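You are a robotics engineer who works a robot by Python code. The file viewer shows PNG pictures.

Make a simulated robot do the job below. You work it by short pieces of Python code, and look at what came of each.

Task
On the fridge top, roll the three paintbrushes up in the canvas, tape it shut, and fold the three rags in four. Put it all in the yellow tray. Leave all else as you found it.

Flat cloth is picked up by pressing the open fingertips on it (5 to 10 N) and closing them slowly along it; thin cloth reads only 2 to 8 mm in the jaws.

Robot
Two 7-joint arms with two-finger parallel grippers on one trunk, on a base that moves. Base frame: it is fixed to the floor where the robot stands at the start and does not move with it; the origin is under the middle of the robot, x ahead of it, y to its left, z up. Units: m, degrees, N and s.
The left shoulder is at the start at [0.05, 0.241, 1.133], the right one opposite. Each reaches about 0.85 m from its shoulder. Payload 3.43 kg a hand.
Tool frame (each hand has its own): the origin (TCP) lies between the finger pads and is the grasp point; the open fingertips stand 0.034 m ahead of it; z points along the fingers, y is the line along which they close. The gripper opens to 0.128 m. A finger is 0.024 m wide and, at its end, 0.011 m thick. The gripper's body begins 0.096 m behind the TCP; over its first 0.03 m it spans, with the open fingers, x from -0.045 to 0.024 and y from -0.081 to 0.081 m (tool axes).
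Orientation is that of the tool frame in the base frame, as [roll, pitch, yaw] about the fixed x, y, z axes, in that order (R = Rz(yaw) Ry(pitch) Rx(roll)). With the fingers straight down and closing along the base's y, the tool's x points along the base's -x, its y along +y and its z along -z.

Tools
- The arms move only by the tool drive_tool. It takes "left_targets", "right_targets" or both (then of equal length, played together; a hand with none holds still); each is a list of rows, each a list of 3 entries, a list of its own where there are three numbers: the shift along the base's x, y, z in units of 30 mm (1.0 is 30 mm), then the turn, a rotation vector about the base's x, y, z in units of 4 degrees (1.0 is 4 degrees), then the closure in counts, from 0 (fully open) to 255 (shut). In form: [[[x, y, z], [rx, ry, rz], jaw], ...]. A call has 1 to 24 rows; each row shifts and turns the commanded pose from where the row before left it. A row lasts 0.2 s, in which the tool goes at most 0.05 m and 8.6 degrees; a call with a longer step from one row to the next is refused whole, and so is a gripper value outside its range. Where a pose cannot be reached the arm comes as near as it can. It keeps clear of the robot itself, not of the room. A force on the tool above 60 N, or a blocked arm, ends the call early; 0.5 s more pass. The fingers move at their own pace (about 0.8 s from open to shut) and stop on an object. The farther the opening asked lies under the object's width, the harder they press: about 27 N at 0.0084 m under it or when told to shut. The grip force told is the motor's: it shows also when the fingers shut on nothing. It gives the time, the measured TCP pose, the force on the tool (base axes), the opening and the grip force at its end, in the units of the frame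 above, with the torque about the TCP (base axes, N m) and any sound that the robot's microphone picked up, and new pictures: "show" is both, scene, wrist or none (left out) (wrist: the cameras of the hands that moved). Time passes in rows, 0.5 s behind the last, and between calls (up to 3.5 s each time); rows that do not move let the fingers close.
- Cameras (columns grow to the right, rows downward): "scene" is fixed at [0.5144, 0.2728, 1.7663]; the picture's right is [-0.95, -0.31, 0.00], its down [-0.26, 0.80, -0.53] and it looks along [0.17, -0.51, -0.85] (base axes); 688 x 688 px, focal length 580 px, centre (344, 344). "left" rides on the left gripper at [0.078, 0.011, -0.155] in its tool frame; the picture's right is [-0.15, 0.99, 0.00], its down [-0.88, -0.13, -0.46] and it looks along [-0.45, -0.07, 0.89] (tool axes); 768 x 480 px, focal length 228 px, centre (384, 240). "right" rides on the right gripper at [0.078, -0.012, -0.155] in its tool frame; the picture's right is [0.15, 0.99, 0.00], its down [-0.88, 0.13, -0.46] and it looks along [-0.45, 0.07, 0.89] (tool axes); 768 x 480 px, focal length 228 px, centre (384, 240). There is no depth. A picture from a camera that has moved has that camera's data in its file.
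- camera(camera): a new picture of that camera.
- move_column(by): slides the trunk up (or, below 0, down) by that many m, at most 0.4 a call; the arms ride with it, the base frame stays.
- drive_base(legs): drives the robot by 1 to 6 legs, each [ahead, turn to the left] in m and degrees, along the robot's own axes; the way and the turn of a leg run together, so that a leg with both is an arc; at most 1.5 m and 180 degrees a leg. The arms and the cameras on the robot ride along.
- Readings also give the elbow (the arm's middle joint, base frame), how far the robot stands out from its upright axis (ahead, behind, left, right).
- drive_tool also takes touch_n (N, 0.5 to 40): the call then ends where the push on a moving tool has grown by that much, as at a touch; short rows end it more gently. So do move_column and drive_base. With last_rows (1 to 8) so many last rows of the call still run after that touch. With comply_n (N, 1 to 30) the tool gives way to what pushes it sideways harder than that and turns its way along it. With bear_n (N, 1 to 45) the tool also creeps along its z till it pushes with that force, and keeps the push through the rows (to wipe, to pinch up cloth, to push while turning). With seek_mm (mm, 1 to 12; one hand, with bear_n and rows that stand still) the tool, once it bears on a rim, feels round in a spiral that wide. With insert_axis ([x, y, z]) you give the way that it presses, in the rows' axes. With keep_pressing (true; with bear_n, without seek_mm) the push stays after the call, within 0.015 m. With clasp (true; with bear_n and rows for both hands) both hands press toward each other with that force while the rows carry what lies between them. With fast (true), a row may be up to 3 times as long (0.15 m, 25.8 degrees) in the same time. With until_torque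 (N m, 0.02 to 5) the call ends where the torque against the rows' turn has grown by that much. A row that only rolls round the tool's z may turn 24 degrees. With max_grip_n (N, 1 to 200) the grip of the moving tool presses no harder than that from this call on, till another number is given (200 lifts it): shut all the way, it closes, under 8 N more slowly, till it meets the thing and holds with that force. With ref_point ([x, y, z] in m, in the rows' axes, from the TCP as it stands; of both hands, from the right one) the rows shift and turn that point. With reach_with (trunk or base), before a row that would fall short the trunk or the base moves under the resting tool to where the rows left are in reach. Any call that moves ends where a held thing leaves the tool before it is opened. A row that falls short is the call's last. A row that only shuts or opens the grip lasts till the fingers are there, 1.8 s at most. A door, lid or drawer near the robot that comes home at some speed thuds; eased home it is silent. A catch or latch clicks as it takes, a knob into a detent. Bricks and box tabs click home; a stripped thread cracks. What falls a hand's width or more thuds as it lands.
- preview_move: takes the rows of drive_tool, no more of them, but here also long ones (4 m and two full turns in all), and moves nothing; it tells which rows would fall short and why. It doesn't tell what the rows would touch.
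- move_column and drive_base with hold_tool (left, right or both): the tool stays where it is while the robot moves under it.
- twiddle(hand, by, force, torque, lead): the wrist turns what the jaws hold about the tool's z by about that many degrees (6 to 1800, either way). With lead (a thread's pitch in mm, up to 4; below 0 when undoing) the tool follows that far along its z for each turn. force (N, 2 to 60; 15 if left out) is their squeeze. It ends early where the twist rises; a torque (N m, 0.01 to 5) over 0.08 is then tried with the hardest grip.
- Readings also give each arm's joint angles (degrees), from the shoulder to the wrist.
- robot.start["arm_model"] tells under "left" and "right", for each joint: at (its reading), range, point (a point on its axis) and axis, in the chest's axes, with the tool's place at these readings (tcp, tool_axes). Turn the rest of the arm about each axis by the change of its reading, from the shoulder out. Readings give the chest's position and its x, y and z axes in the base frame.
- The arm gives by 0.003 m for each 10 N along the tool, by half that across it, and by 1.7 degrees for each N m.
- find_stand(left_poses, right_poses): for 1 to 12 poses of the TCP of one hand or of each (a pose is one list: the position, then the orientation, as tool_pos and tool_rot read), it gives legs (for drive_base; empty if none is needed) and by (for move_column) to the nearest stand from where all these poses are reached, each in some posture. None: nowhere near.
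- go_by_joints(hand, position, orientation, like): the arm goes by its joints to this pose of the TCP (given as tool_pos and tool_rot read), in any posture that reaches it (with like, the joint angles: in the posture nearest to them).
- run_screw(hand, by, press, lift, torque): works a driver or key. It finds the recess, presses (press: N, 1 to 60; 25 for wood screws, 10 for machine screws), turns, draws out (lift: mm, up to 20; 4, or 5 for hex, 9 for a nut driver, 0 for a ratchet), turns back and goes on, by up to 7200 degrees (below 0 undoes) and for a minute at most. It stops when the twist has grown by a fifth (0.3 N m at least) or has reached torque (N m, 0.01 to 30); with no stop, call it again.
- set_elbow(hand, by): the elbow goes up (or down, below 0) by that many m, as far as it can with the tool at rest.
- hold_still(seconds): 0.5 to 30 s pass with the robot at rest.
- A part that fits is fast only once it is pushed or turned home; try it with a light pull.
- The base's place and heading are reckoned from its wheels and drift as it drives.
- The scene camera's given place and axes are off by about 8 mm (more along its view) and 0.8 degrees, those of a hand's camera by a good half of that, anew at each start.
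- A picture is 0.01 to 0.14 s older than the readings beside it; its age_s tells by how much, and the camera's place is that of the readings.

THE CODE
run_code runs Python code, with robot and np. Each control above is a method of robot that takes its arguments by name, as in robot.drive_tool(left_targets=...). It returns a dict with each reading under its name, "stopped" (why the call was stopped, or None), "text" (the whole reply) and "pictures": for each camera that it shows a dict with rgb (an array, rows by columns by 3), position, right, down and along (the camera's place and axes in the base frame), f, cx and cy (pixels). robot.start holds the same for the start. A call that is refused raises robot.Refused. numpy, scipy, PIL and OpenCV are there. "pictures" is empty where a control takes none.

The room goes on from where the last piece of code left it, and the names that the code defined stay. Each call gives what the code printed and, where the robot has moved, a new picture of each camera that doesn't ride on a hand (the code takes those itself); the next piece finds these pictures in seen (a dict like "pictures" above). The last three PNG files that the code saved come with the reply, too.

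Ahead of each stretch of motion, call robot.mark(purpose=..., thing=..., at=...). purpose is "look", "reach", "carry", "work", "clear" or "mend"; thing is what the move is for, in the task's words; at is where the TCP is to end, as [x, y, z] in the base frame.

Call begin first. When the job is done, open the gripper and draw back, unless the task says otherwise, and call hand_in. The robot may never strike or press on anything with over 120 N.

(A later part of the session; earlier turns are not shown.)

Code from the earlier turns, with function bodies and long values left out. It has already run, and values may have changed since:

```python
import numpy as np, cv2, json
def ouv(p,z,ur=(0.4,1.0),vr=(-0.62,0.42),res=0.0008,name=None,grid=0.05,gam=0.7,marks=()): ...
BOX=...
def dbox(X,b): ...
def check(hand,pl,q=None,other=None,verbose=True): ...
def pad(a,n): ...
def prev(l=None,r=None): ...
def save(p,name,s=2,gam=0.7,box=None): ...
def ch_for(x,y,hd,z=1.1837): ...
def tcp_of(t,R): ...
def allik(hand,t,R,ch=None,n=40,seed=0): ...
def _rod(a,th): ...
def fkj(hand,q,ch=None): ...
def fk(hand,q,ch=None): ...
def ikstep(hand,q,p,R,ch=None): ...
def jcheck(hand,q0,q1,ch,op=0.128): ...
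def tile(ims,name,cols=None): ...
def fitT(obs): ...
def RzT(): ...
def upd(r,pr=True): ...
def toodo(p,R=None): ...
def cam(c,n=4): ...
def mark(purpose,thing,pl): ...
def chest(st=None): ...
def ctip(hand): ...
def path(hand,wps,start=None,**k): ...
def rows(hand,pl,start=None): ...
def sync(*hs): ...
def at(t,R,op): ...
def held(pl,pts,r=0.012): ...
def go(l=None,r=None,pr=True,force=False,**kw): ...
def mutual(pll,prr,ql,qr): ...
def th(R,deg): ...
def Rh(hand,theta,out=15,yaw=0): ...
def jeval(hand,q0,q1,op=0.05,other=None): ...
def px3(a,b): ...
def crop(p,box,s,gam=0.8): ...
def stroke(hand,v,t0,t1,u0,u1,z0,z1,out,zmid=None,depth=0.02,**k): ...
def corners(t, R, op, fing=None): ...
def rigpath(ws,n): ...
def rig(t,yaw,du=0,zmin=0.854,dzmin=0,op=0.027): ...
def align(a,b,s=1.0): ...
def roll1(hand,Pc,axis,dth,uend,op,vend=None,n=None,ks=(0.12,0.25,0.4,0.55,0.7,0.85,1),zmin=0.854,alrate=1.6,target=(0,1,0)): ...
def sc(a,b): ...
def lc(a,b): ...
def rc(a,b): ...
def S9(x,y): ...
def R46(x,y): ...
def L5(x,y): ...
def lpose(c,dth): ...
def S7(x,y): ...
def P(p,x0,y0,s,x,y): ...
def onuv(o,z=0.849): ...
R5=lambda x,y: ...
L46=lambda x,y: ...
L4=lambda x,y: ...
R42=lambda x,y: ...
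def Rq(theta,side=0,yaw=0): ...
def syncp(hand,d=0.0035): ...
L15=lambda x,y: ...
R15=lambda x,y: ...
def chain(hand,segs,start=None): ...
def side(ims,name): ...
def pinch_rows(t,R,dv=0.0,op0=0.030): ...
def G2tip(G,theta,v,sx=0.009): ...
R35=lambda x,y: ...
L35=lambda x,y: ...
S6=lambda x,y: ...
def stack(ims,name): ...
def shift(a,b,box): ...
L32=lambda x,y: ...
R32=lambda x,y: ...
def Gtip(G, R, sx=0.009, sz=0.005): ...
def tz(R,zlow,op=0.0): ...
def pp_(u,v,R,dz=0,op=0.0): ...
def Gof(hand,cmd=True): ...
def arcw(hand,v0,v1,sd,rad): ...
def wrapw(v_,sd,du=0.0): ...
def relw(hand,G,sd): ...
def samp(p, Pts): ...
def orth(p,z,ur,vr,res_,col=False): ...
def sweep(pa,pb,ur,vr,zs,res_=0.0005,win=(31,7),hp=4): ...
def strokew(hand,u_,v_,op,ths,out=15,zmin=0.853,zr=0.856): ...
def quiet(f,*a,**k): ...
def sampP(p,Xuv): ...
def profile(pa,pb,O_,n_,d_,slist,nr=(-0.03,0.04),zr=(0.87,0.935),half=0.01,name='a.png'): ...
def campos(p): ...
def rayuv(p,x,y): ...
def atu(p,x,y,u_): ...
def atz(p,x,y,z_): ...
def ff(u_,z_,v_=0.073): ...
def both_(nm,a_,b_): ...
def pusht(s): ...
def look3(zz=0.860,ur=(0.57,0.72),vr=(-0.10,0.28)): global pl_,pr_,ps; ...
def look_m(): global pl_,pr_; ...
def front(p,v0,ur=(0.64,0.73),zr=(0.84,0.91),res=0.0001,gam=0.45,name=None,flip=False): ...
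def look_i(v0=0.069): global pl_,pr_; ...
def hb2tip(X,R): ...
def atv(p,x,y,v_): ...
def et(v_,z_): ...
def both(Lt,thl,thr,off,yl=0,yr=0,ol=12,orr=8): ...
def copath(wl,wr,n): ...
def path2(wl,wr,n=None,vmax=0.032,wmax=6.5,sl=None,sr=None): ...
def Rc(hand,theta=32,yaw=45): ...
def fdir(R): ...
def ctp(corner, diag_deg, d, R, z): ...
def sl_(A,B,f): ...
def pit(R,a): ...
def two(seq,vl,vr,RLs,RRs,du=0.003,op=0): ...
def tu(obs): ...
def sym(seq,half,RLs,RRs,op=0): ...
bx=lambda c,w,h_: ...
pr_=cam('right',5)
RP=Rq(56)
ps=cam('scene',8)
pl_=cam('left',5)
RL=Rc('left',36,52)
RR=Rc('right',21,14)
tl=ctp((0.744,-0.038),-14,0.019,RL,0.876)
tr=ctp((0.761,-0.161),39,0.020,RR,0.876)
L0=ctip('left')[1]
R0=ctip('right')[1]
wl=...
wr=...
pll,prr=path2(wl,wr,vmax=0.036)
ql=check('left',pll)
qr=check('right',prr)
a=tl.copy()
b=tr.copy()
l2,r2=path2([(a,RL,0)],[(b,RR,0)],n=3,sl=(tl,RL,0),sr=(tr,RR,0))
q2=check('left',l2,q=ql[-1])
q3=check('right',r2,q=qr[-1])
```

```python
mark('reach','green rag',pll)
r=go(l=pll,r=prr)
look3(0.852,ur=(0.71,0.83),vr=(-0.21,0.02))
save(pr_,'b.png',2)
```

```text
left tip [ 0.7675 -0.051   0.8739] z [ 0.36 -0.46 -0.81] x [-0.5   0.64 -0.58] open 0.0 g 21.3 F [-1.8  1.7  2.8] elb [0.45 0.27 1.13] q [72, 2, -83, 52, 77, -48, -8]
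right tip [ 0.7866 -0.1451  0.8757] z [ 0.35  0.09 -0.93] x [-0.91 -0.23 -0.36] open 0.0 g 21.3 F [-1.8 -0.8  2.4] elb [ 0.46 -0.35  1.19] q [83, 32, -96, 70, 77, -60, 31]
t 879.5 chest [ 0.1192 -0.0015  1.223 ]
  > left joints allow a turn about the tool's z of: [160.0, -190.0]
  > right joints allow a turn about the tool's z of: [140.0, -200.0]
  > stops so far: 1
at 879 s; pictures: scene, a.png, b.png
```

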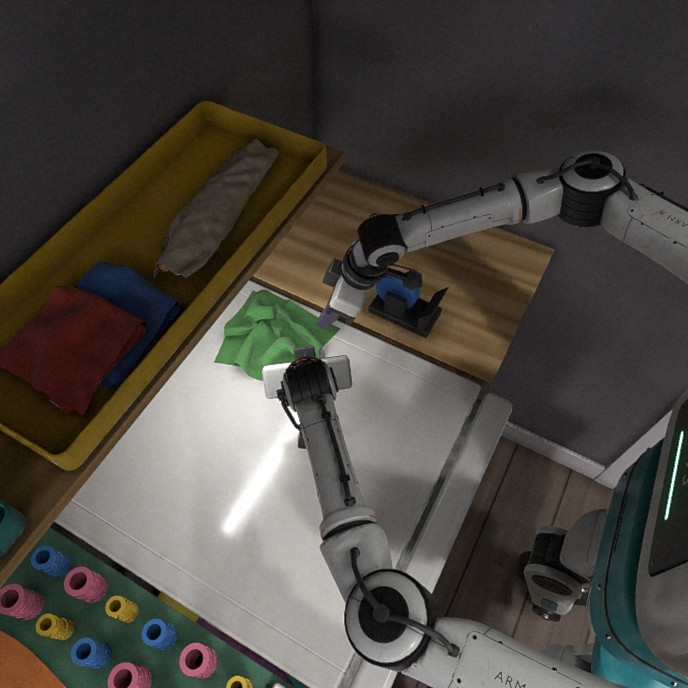

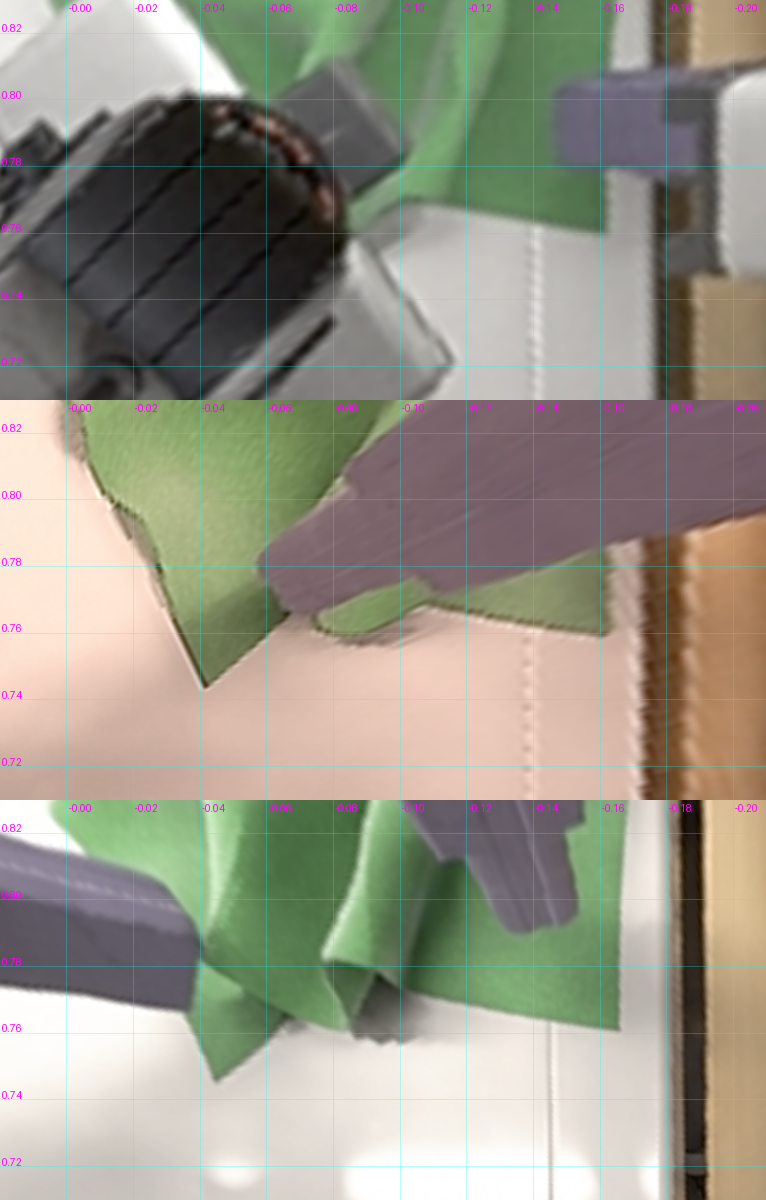

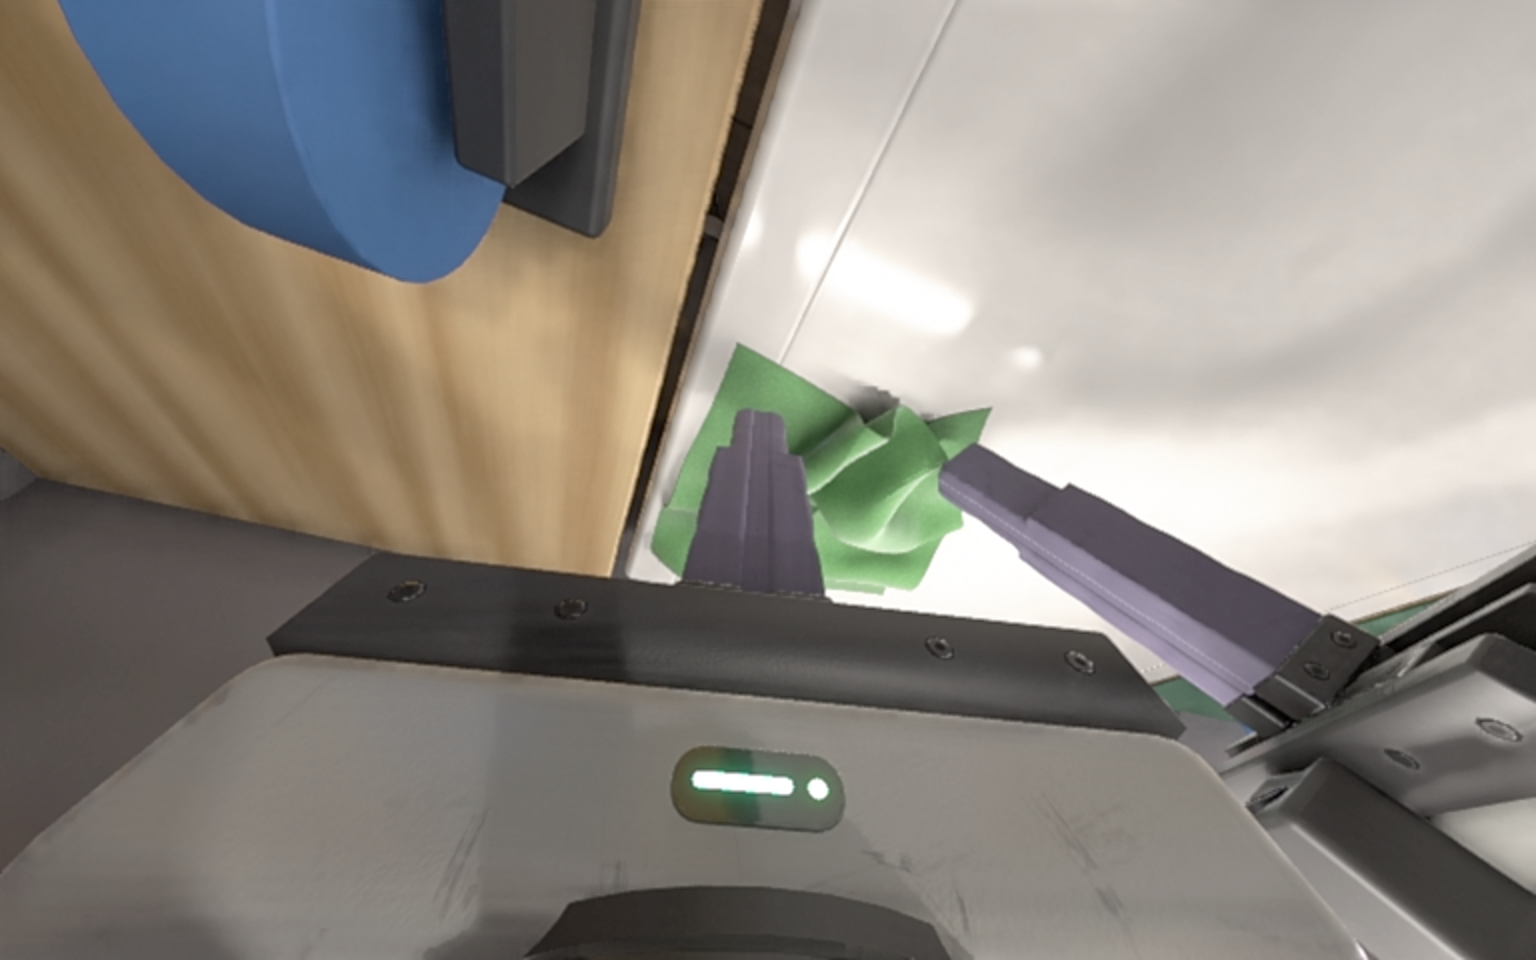

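```python
zl=tz(RL,0.8488); zr=tz(RR,0.8492); print(zl,zr)
a=tl+[0,0.001,0]; a[2]=zl; b=tr+[-0.002,-0.001,0]; b[2]=zr
pll,prr=path2([(a,RL,0)],[(b,RR,0)],n=4)
RRe=Rc('right',24,6)
l2,r2=path2([(np.array([0.725,0.03,zl]),RL,0),(np.array([0.678,0.122,zl]),RL,0)],[(np.array([0.745,-0.112,zr]),RR,0),(np.array([0.682,-0.092,zr]),RR,0)],sl=(a,RL,0),sr=(b,RR,0),n=12)
pll+=l2; prr+=r2
ql=check('left',pll); qr=check('right',prr); mutual(pll,prr,ql,qr)
mark('work','green rag',pll)
r=go(l=pll,r=prr)
look3(0.852,ur=(0.63,0.76),vr=(-0.14,0.18))
```

```text
0.8558534230275097 0.8535004153945436
left 16 rows err 0.0002 q_end [67, 40, -84, 92, 74, -45, -3] elb [0.37 0.46 1.13] wrist [0.58 0.25 1.07]
   near: {'fridge': (0.048, 'fing', 15), 'rags': (0.004, 'fing', 3)}
right 16 rows err 0.0002 q_end [81, 37, -100, 97, 63, -64, 57] elb [ 0.45 -0.37  1.18] wrist [ 0.59 -0.12  1.11]
   near: {'disp': (0.016, 'body', 3), 'rags': (0.007, 'fing', 3)}
   mutual (0.051, 'body', 'body', 0)
left tip [0.6787 0.1197 0.8574] z [ 0.36 -0.47 -0.8 ] x [-0.49  0.64 -0.59] open 0.0 g 21.0 F [ 0.7 -1.4  6.2] elb [0.37 0.46 1.12] q [66, 39, -84, 92, 74, -45, -4]
right tip [ 0.6825 -0.0909  0.8556] z [ 0.35  0.09 -0.93] x [-0.9  -0.23 -0.36] open 0.0 g 20.8 F [-0.3 -1.8  7.1] elb [ 0.45 -0.37  1.18] q [81, 37, -99, 97, 63, -64, 57]
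t 883.2 chest [ 0.1185 -0.0015  1.224 ]
  > left joints allow a turn about the tool's z of: [170.0, -180.0]
  > right joints allow a turn about the tool's z of: [180.0, -240.0]
  > stops so far: 1
at 883 s; pictures: scene, a.png
```

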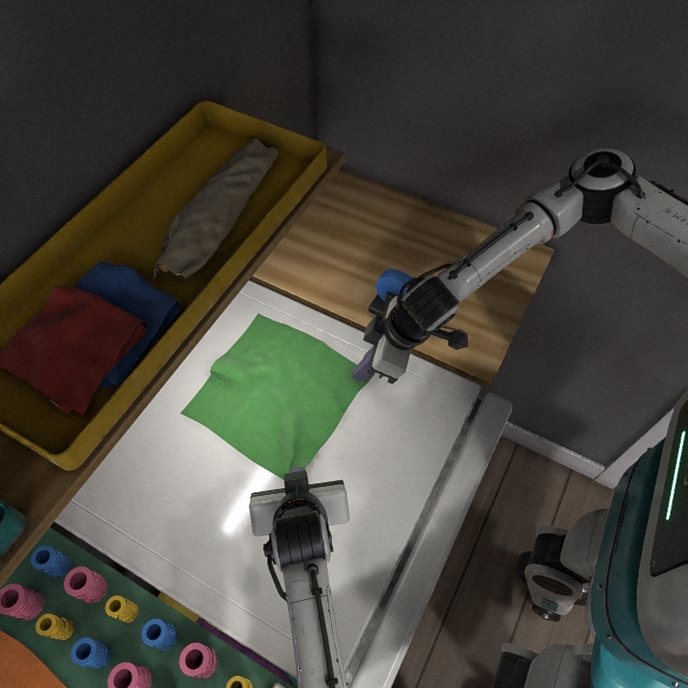

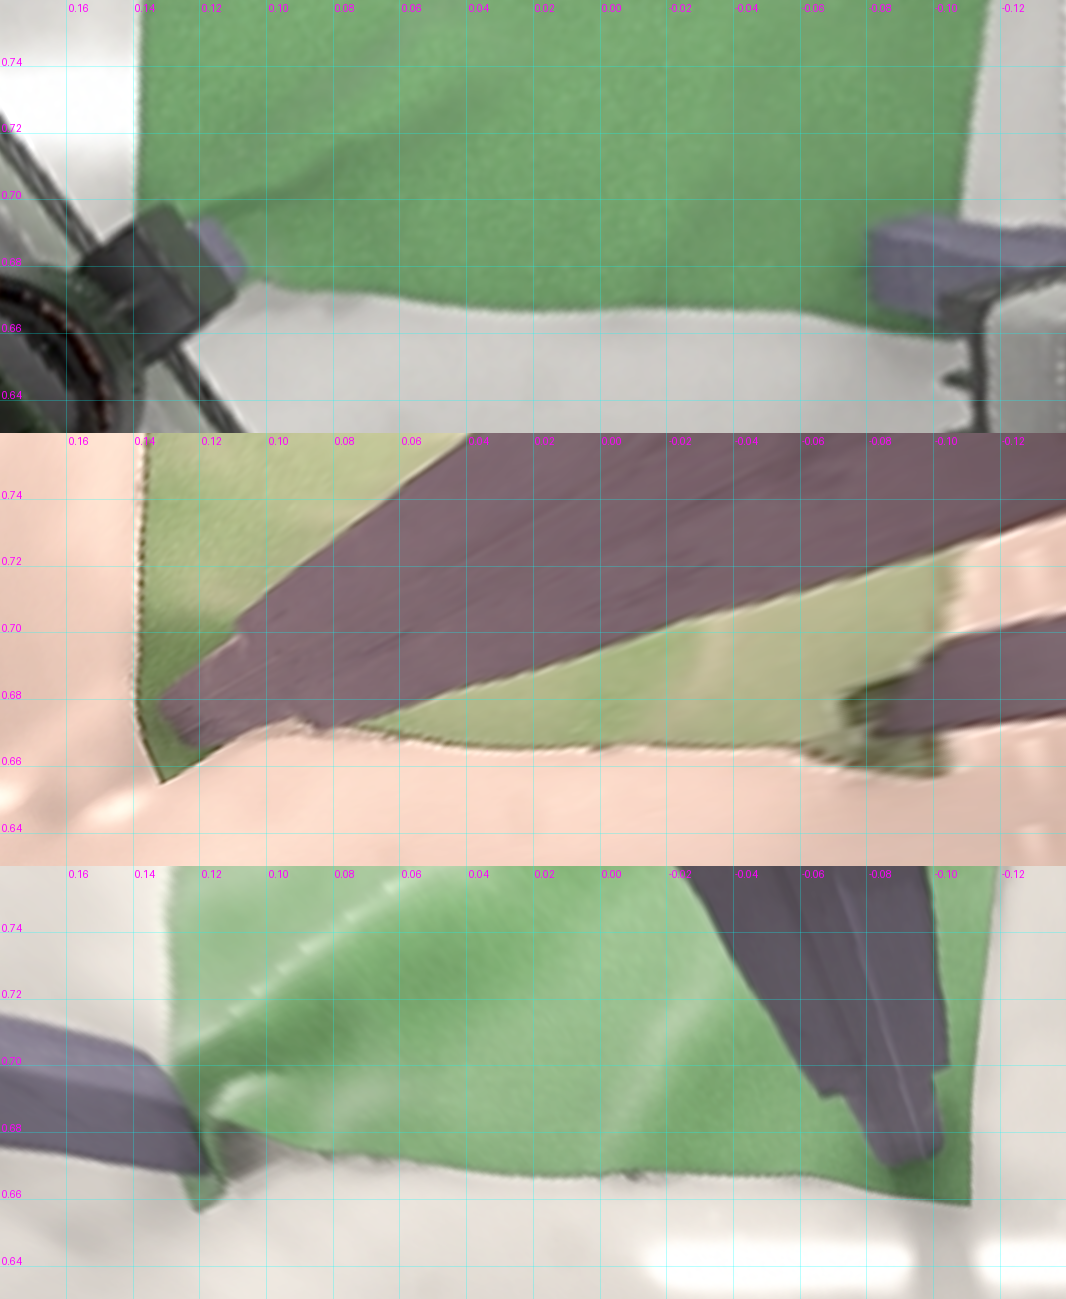

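```python
sync(); a0,RLa=ctip('left'); b0,RRa=ctip('right')
RL0=Rq(26,0,-3); RR0=Rq(26,0,-3)
z0=tz(RL0,0.854,0.026)
tl=np.array([0.681,0.117,z0+0.006]); tr=np.array([0.679,-0.088,z0+0.006])
pll,prr=path2([(a0+[0,0,0.009],RLa,0.004),(tl,RL0,0.026)],[(b0+[0,0,0.009],RRa,0.004),(tr,RR0,0.026)],n=9)
ql=check('left',pll); qr=check('right',prr); mutual(pll,prr,ql,qr)
mark('reach','green rag',pll)
r=go(l=pll,r=prr,pr=False)
look3(0.852,ur=(0.63,0.72),vr=(-0.14,0.18))
```

```text
left 9 rows err 0.0002 q_end [68, 24, -83, 93, 47, -77, 65] elb [0.42 0.39 1.12] wrist [0.56 0.12 1.11]
   near: {}
right 9 rows err 0.0002 q_end [80, 33, -99, 101, 53, -73, 83] elb [ 0.46 -0.35  1.18] wrist [ 0.56 -0.08  1.11]
   near: {}
   mutual (0.059, 'body', 'body', 8)
at 885 s; pictures: scene, a.png
```

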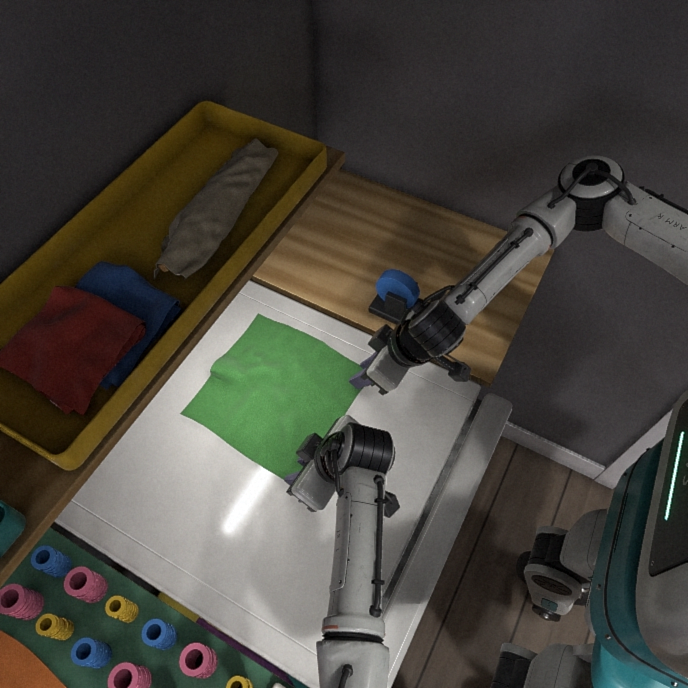

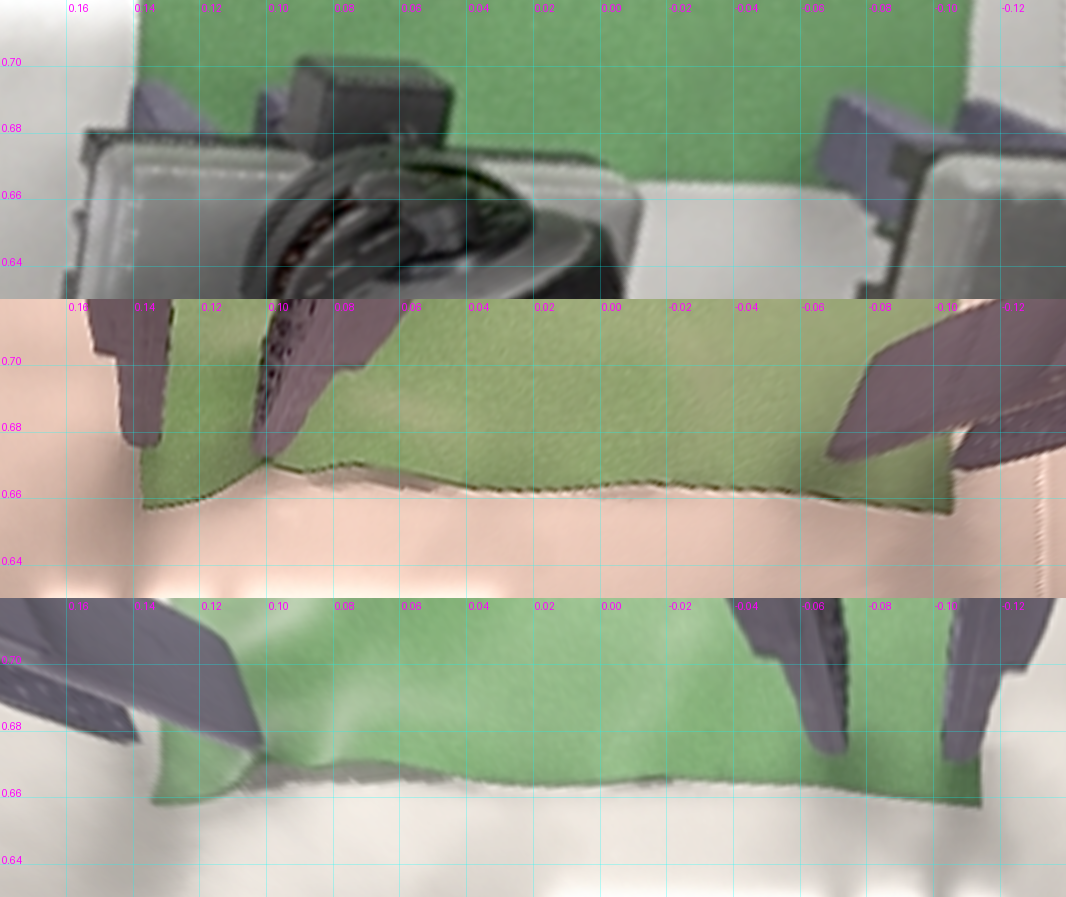

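```python
tl=np.array([0.6835,0.1155,z0]); tr=np.array([0.679,-0.0915,z0])
pll=[at(tl+[-0.001,0,0.002],RL0,0.026)]+pinch_rows(tl,RL0,-0.010,0.026); prr=[at(tr+[0,0.001,0.002],RR0,0.026)]+pinch_rows(tr,RR0,0.011,0.026)
mark('reach','green rag',pll)
r=go(l=pll,r=prr,bear_n=6.5)
syncp('left',0.003); syncp('right',0.003)
pl_=cam('left',3); pr_=cam('right',3)
side([crop(pl_,(230,130,460,330),4,0.7),crop(pr_,(300,130,530,330),4,0.7)],'a.png')
```

```text
left tip [0.6858 0.1063 0.8558] z [ 0.43 -0.02 -0.9 ] x [-0.9   0.05 -0.44] open 0.0021 g 26.9 F [-0.5  1.1  7.7] elb [0.42 0.38 1.12] q [69, 22, -84, 90, 47, -76, 65]
right tip [ 0.679  -0.0814  0.8567] z [ 0.43 -0.02 -0.9 ] x [-0.9   0.05 -0.43] open 0.0024 g 3.7 F [-2.8 -2.6  5.2] elb [ 0.46 -0.35  1.17] q [80, 32, -99, 99, 53, -72, 83]
t 888.2 chest [ 0.1183 -0.0014  1.223 ]
  > left joints allow a turn about the tool's z of: [260.0, -160.0]
  > right joints allow a turn about the tool's z of: [150.0, -270.0]
  > stops so far: 1
at 888 s; pictures: scene, a.png
```

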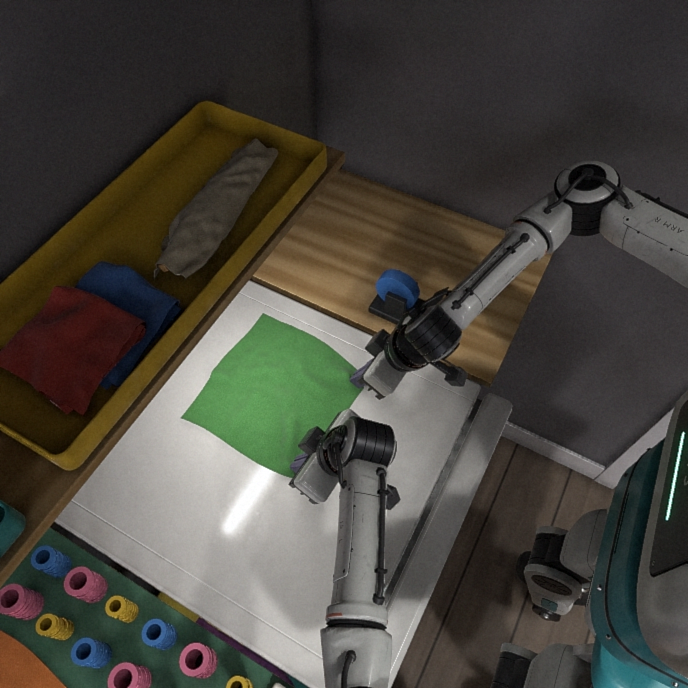

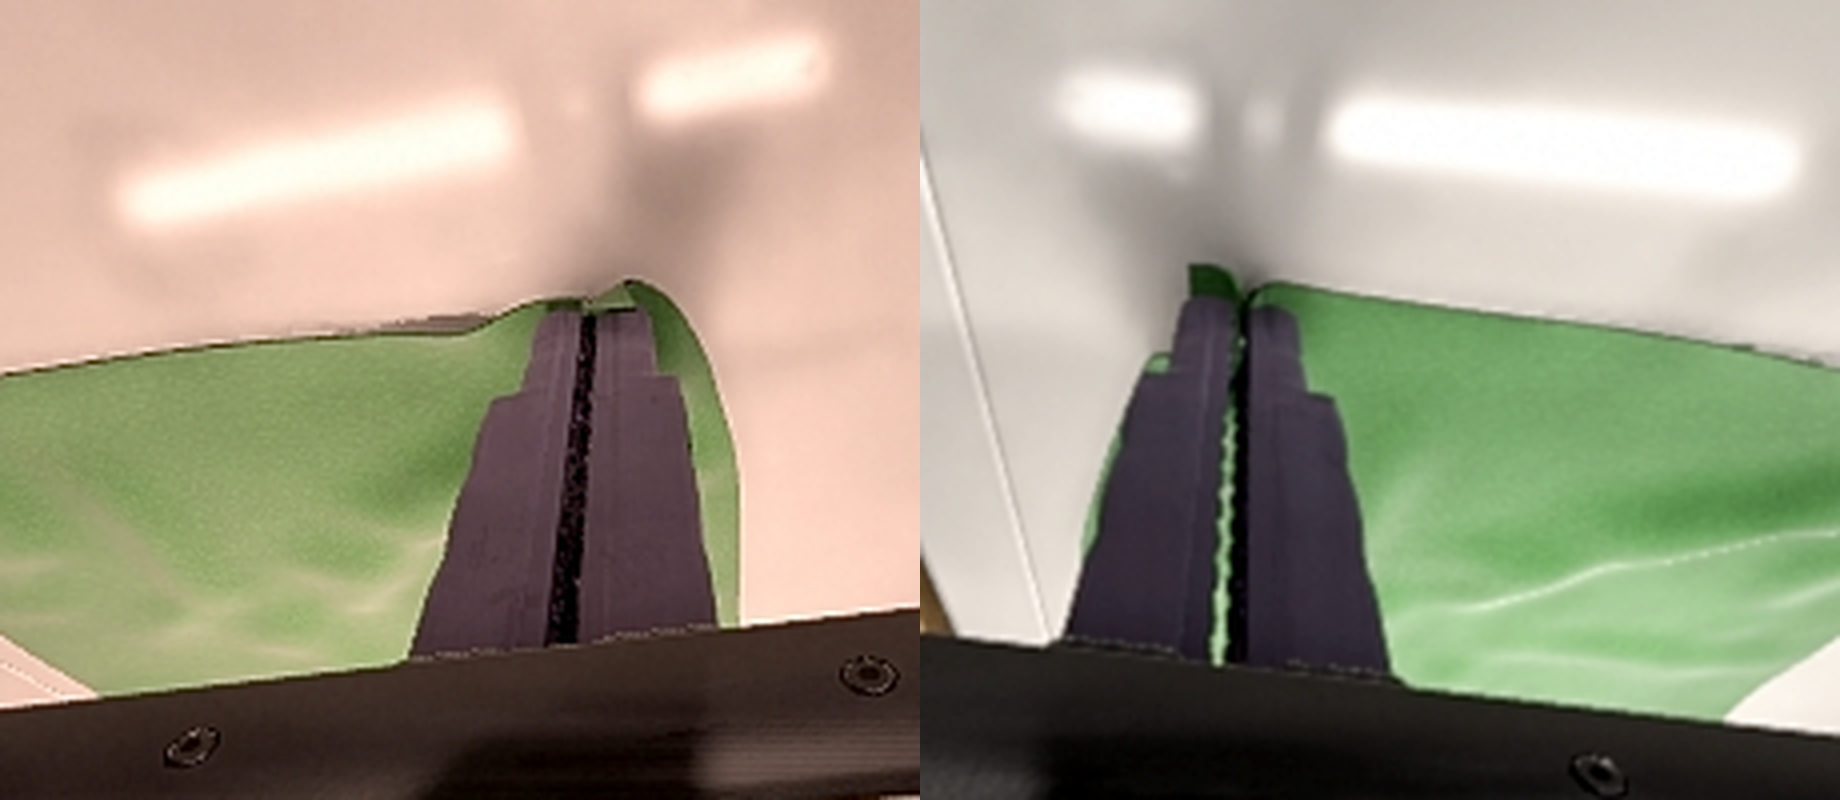

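```python
RLh=pit(RL0,12); RRh=Rq(14,0,0)
seq=[(0.66,0.018,0.89),(0.605,0.055,0.99),(0.555,0.092,1.105)]
wl,wr=sym(seq,0.094,[RL0,pit(RL0,6),RLh],[RR0,Rq(20,0,-1.5),RRh])
pll,prr=path2(wl,wr,vmax=0.024)
ql=check('left',pll); qr=check('right',prr); mutual(pll,prr,ql,qr)
mark('work','green rag',pll)
r=go(l=pll,r=prr)
ps=cam('scene',3); pl_=cam('left',4); pr_=cam('right',4)
stack([crop(pl_,(130,100,470,290),4,0.7),crop(pr_,(300,100,640,290),4,0.7)],'a.png')
```

```text
left 15 rows err 0.0001 q_end [95, 38, -68, 112, 90, -106, 67] elb [0.4  0.45 1.25] wrist [0.49 0.19 1.37]
   near: {}
right 15 rows err 0.0001 q_end [107, 22, -82, 105, 95, -99, 87] elb [ 0.47 -0.3   1.31] wrist [ 0.49 -0.    1.37]
   near: {}
   mutual (0.042, 'body', 'body', 0)
left tip [0.5521 0.1866 1.1036] z [ 0.23 -0.02 -0.97] x [-0.97  0.05 -0.24] open 0.0019 g 27.0 F [-0.4 -1.3 -2.1] elb [0.39 0.46 1.27] q [100, 39, -74, 113, 93, -102, 67]
right tip [ 0.5532 -0.0018  1.1058] z [ 0.25 -0.   -0.97] x [-0.97 -0.   -0.25] open 0.0024 g 3.5 F [-1.2 -1.1  0.8] elb [ 0.47 -0.3   1.31] q [107, 22, -81, 106, 95, -99, 88]
t 891.6 chest [ 0.1193 -0.0014  1.2232]
  > left joints allow a turn about the tool's z of: [240.0, -100.0]
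  > right joints allow a turn about the tool's z of: [80.0, -260.0]
  > stops so far: 1
at 892 s; pictures: scene, a.png
```

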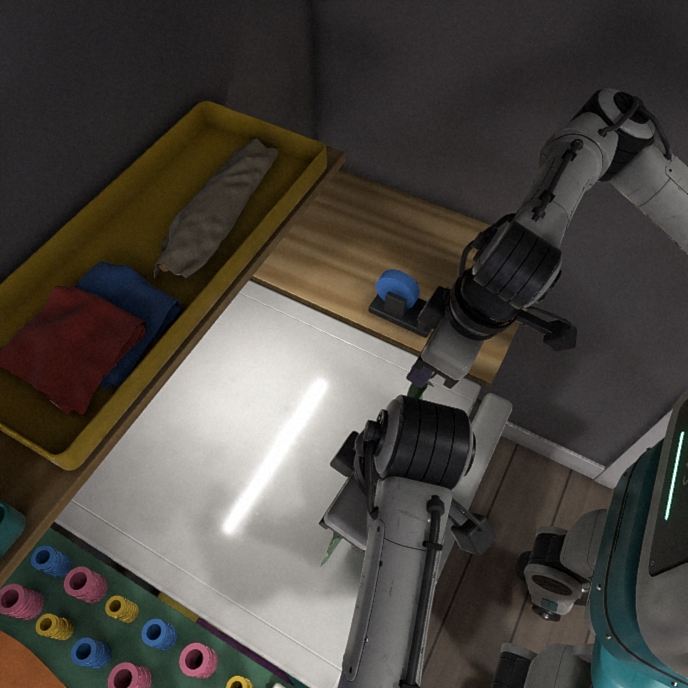

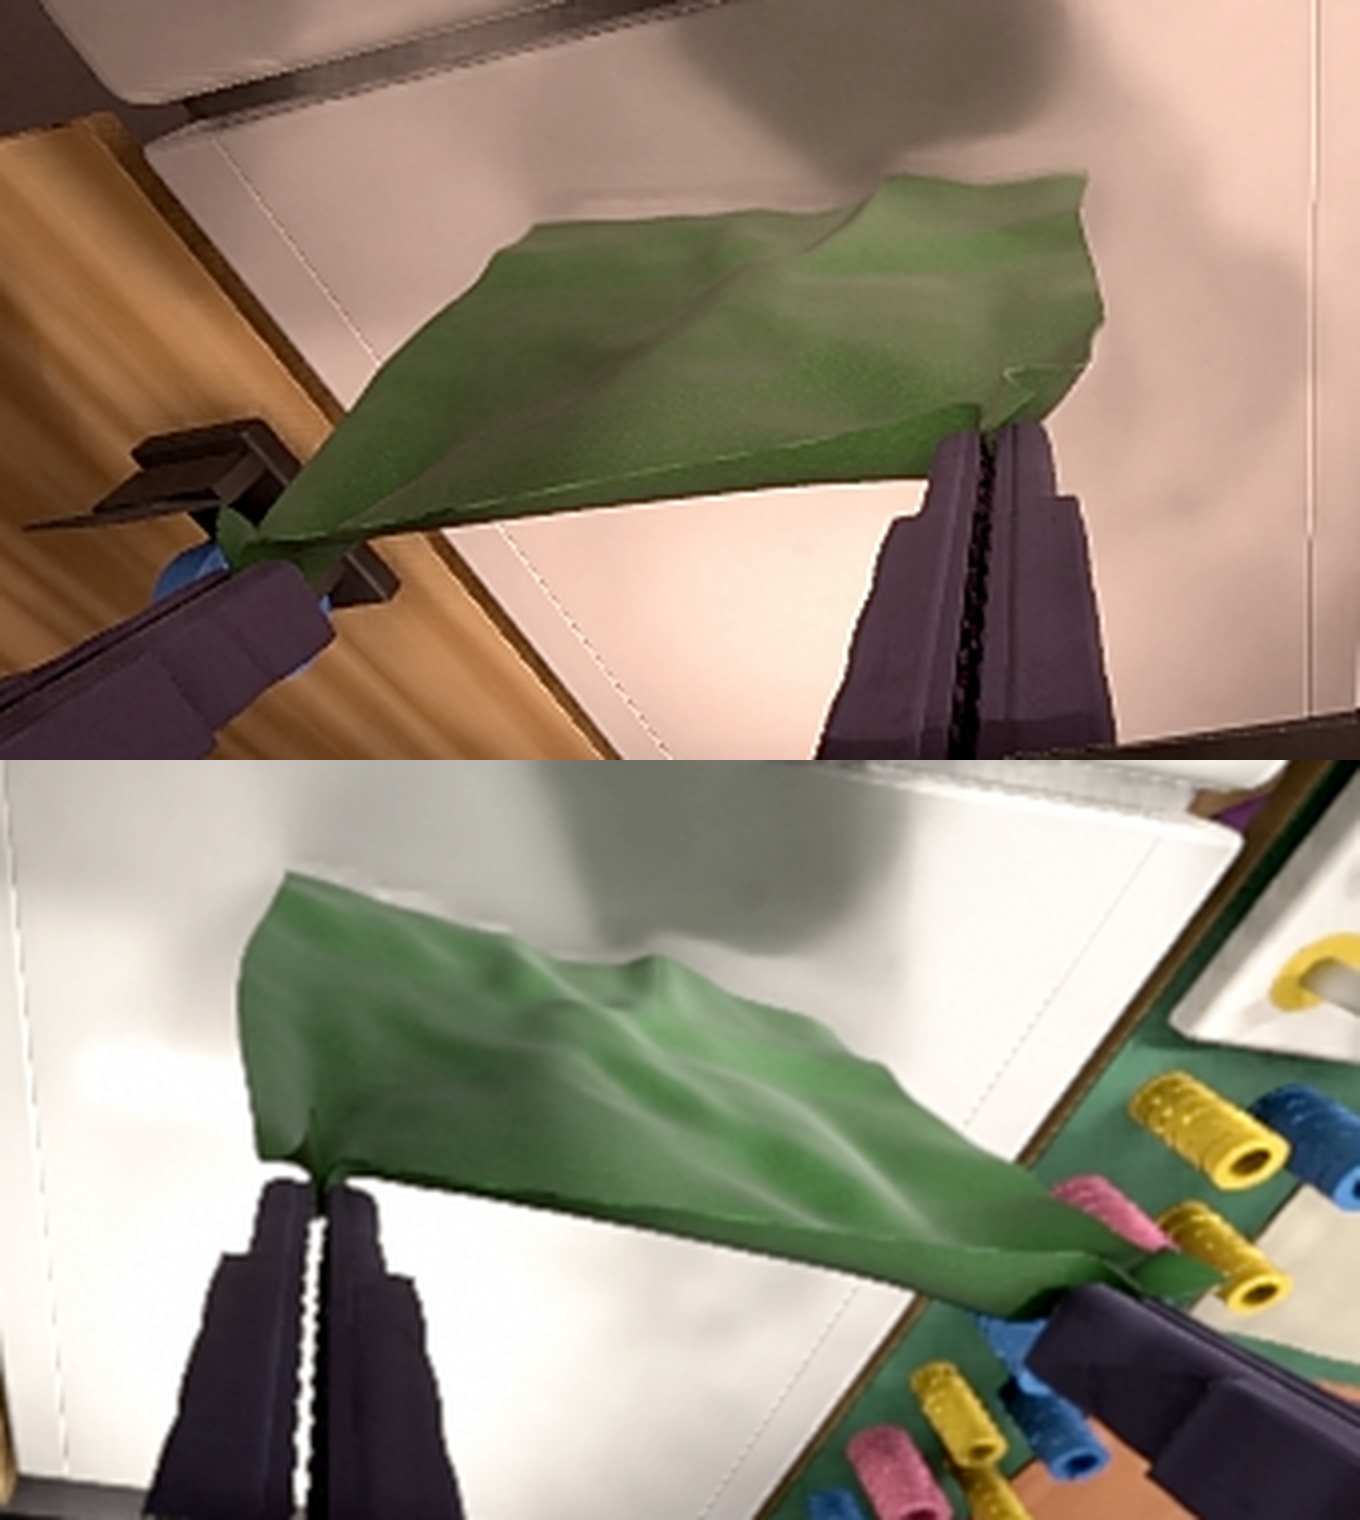

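```python
print('BL',tu([P(pl_,130,100,4,1087,175),P(pr_,300,100,4,888,1068-760)]),tu([P(pl_,130,100,4,1087,175),(ps,321,566)]))
print('BR',tu([P(pl_,130,100,4,530,227),P(pr_,300,100,4,288,873-760)]))
print('mid',tu([P(pl_,130,100,4,895,177),P(pr_,300,100,4,657,957-760)]))
```

```text
BL (array([0.559, 0.221, 0.921]), [0.0079, 0.0079]) (array([0.576, 0.223, 0.845]), [0.0004, 0.0004])
BR (array([ 0.546, -0.027,  0.859]), [0.0028, 0.0028])
mid (array([0.559, 0.139, 0.852]), [0.0016, 0.0016])
at 892 s; pictures: none, as the robot has not moved
```

```python
seq=[(0.558,0.092,1.122),(0.578,0.092,1.112),(0.615,0.092,1.083),(0.712,0.092,0.985)]
wl,wr=sym(seq,0.094,[RLh]*4,[RRh]*4)
pll,prr=path2(wl,wr,vmax=0.015)
ql=check('left',pll); qr=check('right',prr); mutual(pll,prr,ql,qr)
mark('work','green rag',pll)
r=go(l=pll,r=prr)
look3(0.852,ur=(0.56,0.74),vr=(-0.08,0.26))
```

```text
left 17 rows err 0.0002 q_end [87, 26, -80, 78, 76, -87, 45] elb [0.43 0.4  1.21] wrist [0.65 0.19 1.25]
   near: {}
right 17 rows err 0.0002 q_end [92, 15, -88, 73, 79, -86, 62] elb [ 0.49 -0.26  1.23] wrist [ 0.65 -0.    1.25]
   near: {}
   mutual (0.044, 'body', 'body', 0)
left tip [0.7095 0.1865 0.9831] z [ 0.23 -0.02 -0.97] x [-0.97  0.05 -0.24] open 0.0019 g 27.0 F [-1.1  0.4  1.3] elb [0.43 0.4  1.22] q [89, 27, -85, 78, 79, -85, 45]
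right tip [ 0.7106 -0.0018  0.9845] z [ 0.24 -0.   -0.97] x [-0.97 -0.   -0.24] open 0.0024 g 3.9 F [-2.3 -1.   0.8] elb [ 0.49 -0.26  1.24] q [93, 15, -91, 74, 80, -84, 63]
t 895.8 chest [ 0.1192 -0.0015  1.2231]
  > left joints allow a turn about the tool's z of: [210.0, -130.0]
  > right joints allow a turn about the tool's z of: [110.0, -230.0]
  > stops so far: 1
at 896 s; pictures: scene, a.png
```

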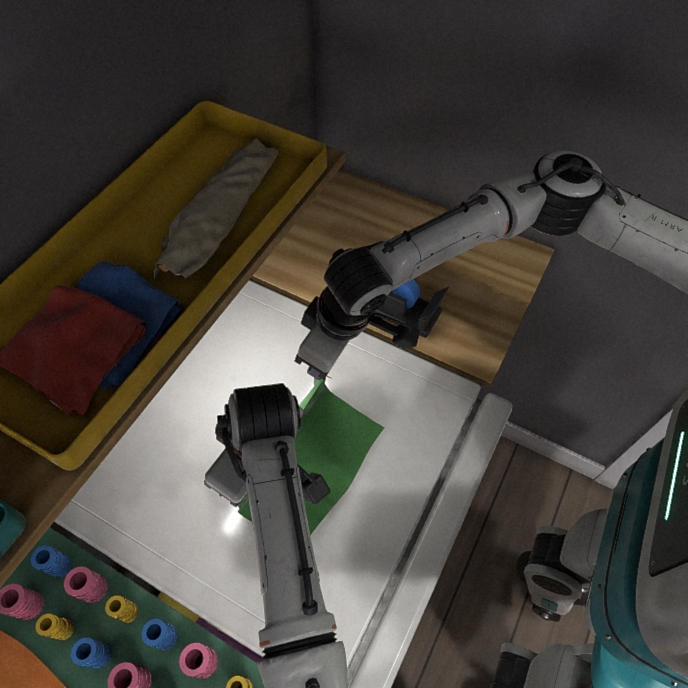

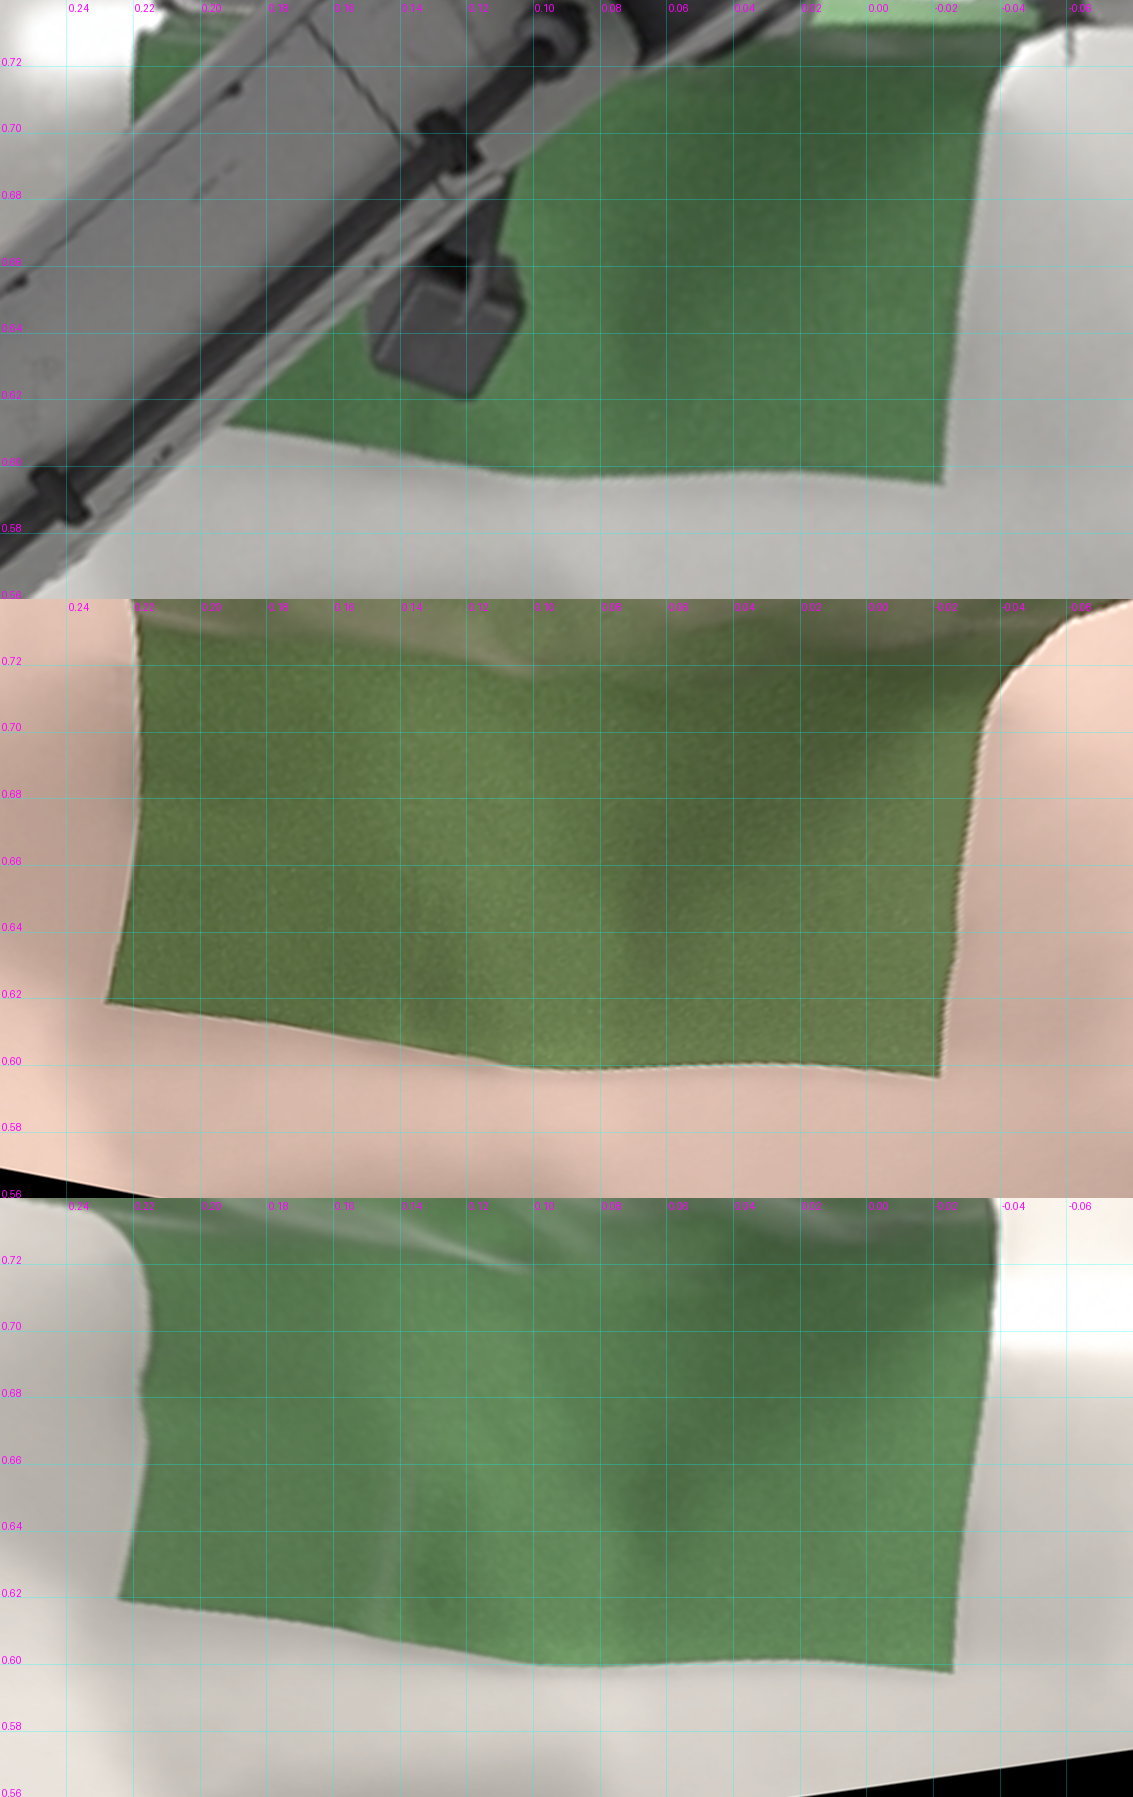

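```python
RL1=Rq(26,0,-6); RR1=Rq(24,0,-3)
wl=[(np.array([0.688,0.189,0.953]),Rq(17,0,-4),0),(np.array([0.651,0.193,0.906]),Rq(22,0,-5),0),(np.array([0.627,0.195,0.869]),RL1,0)]
wr=[(np.array([0.680,0.001,0.953]),Rq(16,0,-1),0),(np.array([0.637,0.006,0.906]),Rq(20,0,-2),0),(np.array([0.610,0.008,0.869]),RR1,0)]
pll,prr=path2(wl,wr,vmax=0.018)
ql=check('left',pll); qr=check('right',prr); mutual(pll,prr,ql,qr)
mark('work','green rag',pll)
r=go(l=pll,r=prr)
look3(0.856,ur=(0.57,0.76),vr=(-0.06,0.26))
side([crop(pl_,(290,150,470,290),5,0.7),crop(pr_,(300,150,480,290),5,0.7)],'b.png')
```

```text
left 11 rows err 0.0002 q_end [75, 43, -93, 111, 51, -70, 67] elb [0.37 0.47 1.16] wrist [0.51 0.21 1.11]
   near: {}
right 11 rows err 0.0002 q_end [83, 18, -102, 104, 55, -81, 98] elb [ 0.48 -0.28  1.18] wrist [0.5  0.01 1.12]
   near: {}
   mutual (0.043, 'body', 'body', 3)
left tip [0.6245 0.1957 0.8665] z [ 0.43 -0.04 -0.9 ] x [-0.9   0.09 -0.43] open 0.0019 g 26.5 F [-0.8  1.2  0.9] elb [0.38 0.47 1.16] q [75, 42, -93, 111, 51, -70, 67]
right tip [0.6085 0.0081 0.8694] z [ 0.4  -0.02 -0.91] x [-0.91  0.04 -0.41] open 0.0024 g 4.0 F [-1.2 -1.3  3.2] elb [ 0.48 -0.28  1.18] q [83, 18, -102, 104, 56, -80, 98]
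t 898.5 chest [ 0.1193 -0.0014  1.2242]
  > left joints allow a turn about the tool's z of: [270.0, -170.0]
  > right joints allow a turn about the tool's z of: [140.0, -290.0]
  > stops so far: 1
at 899 s; pictures: scene, a.png, b.png
```

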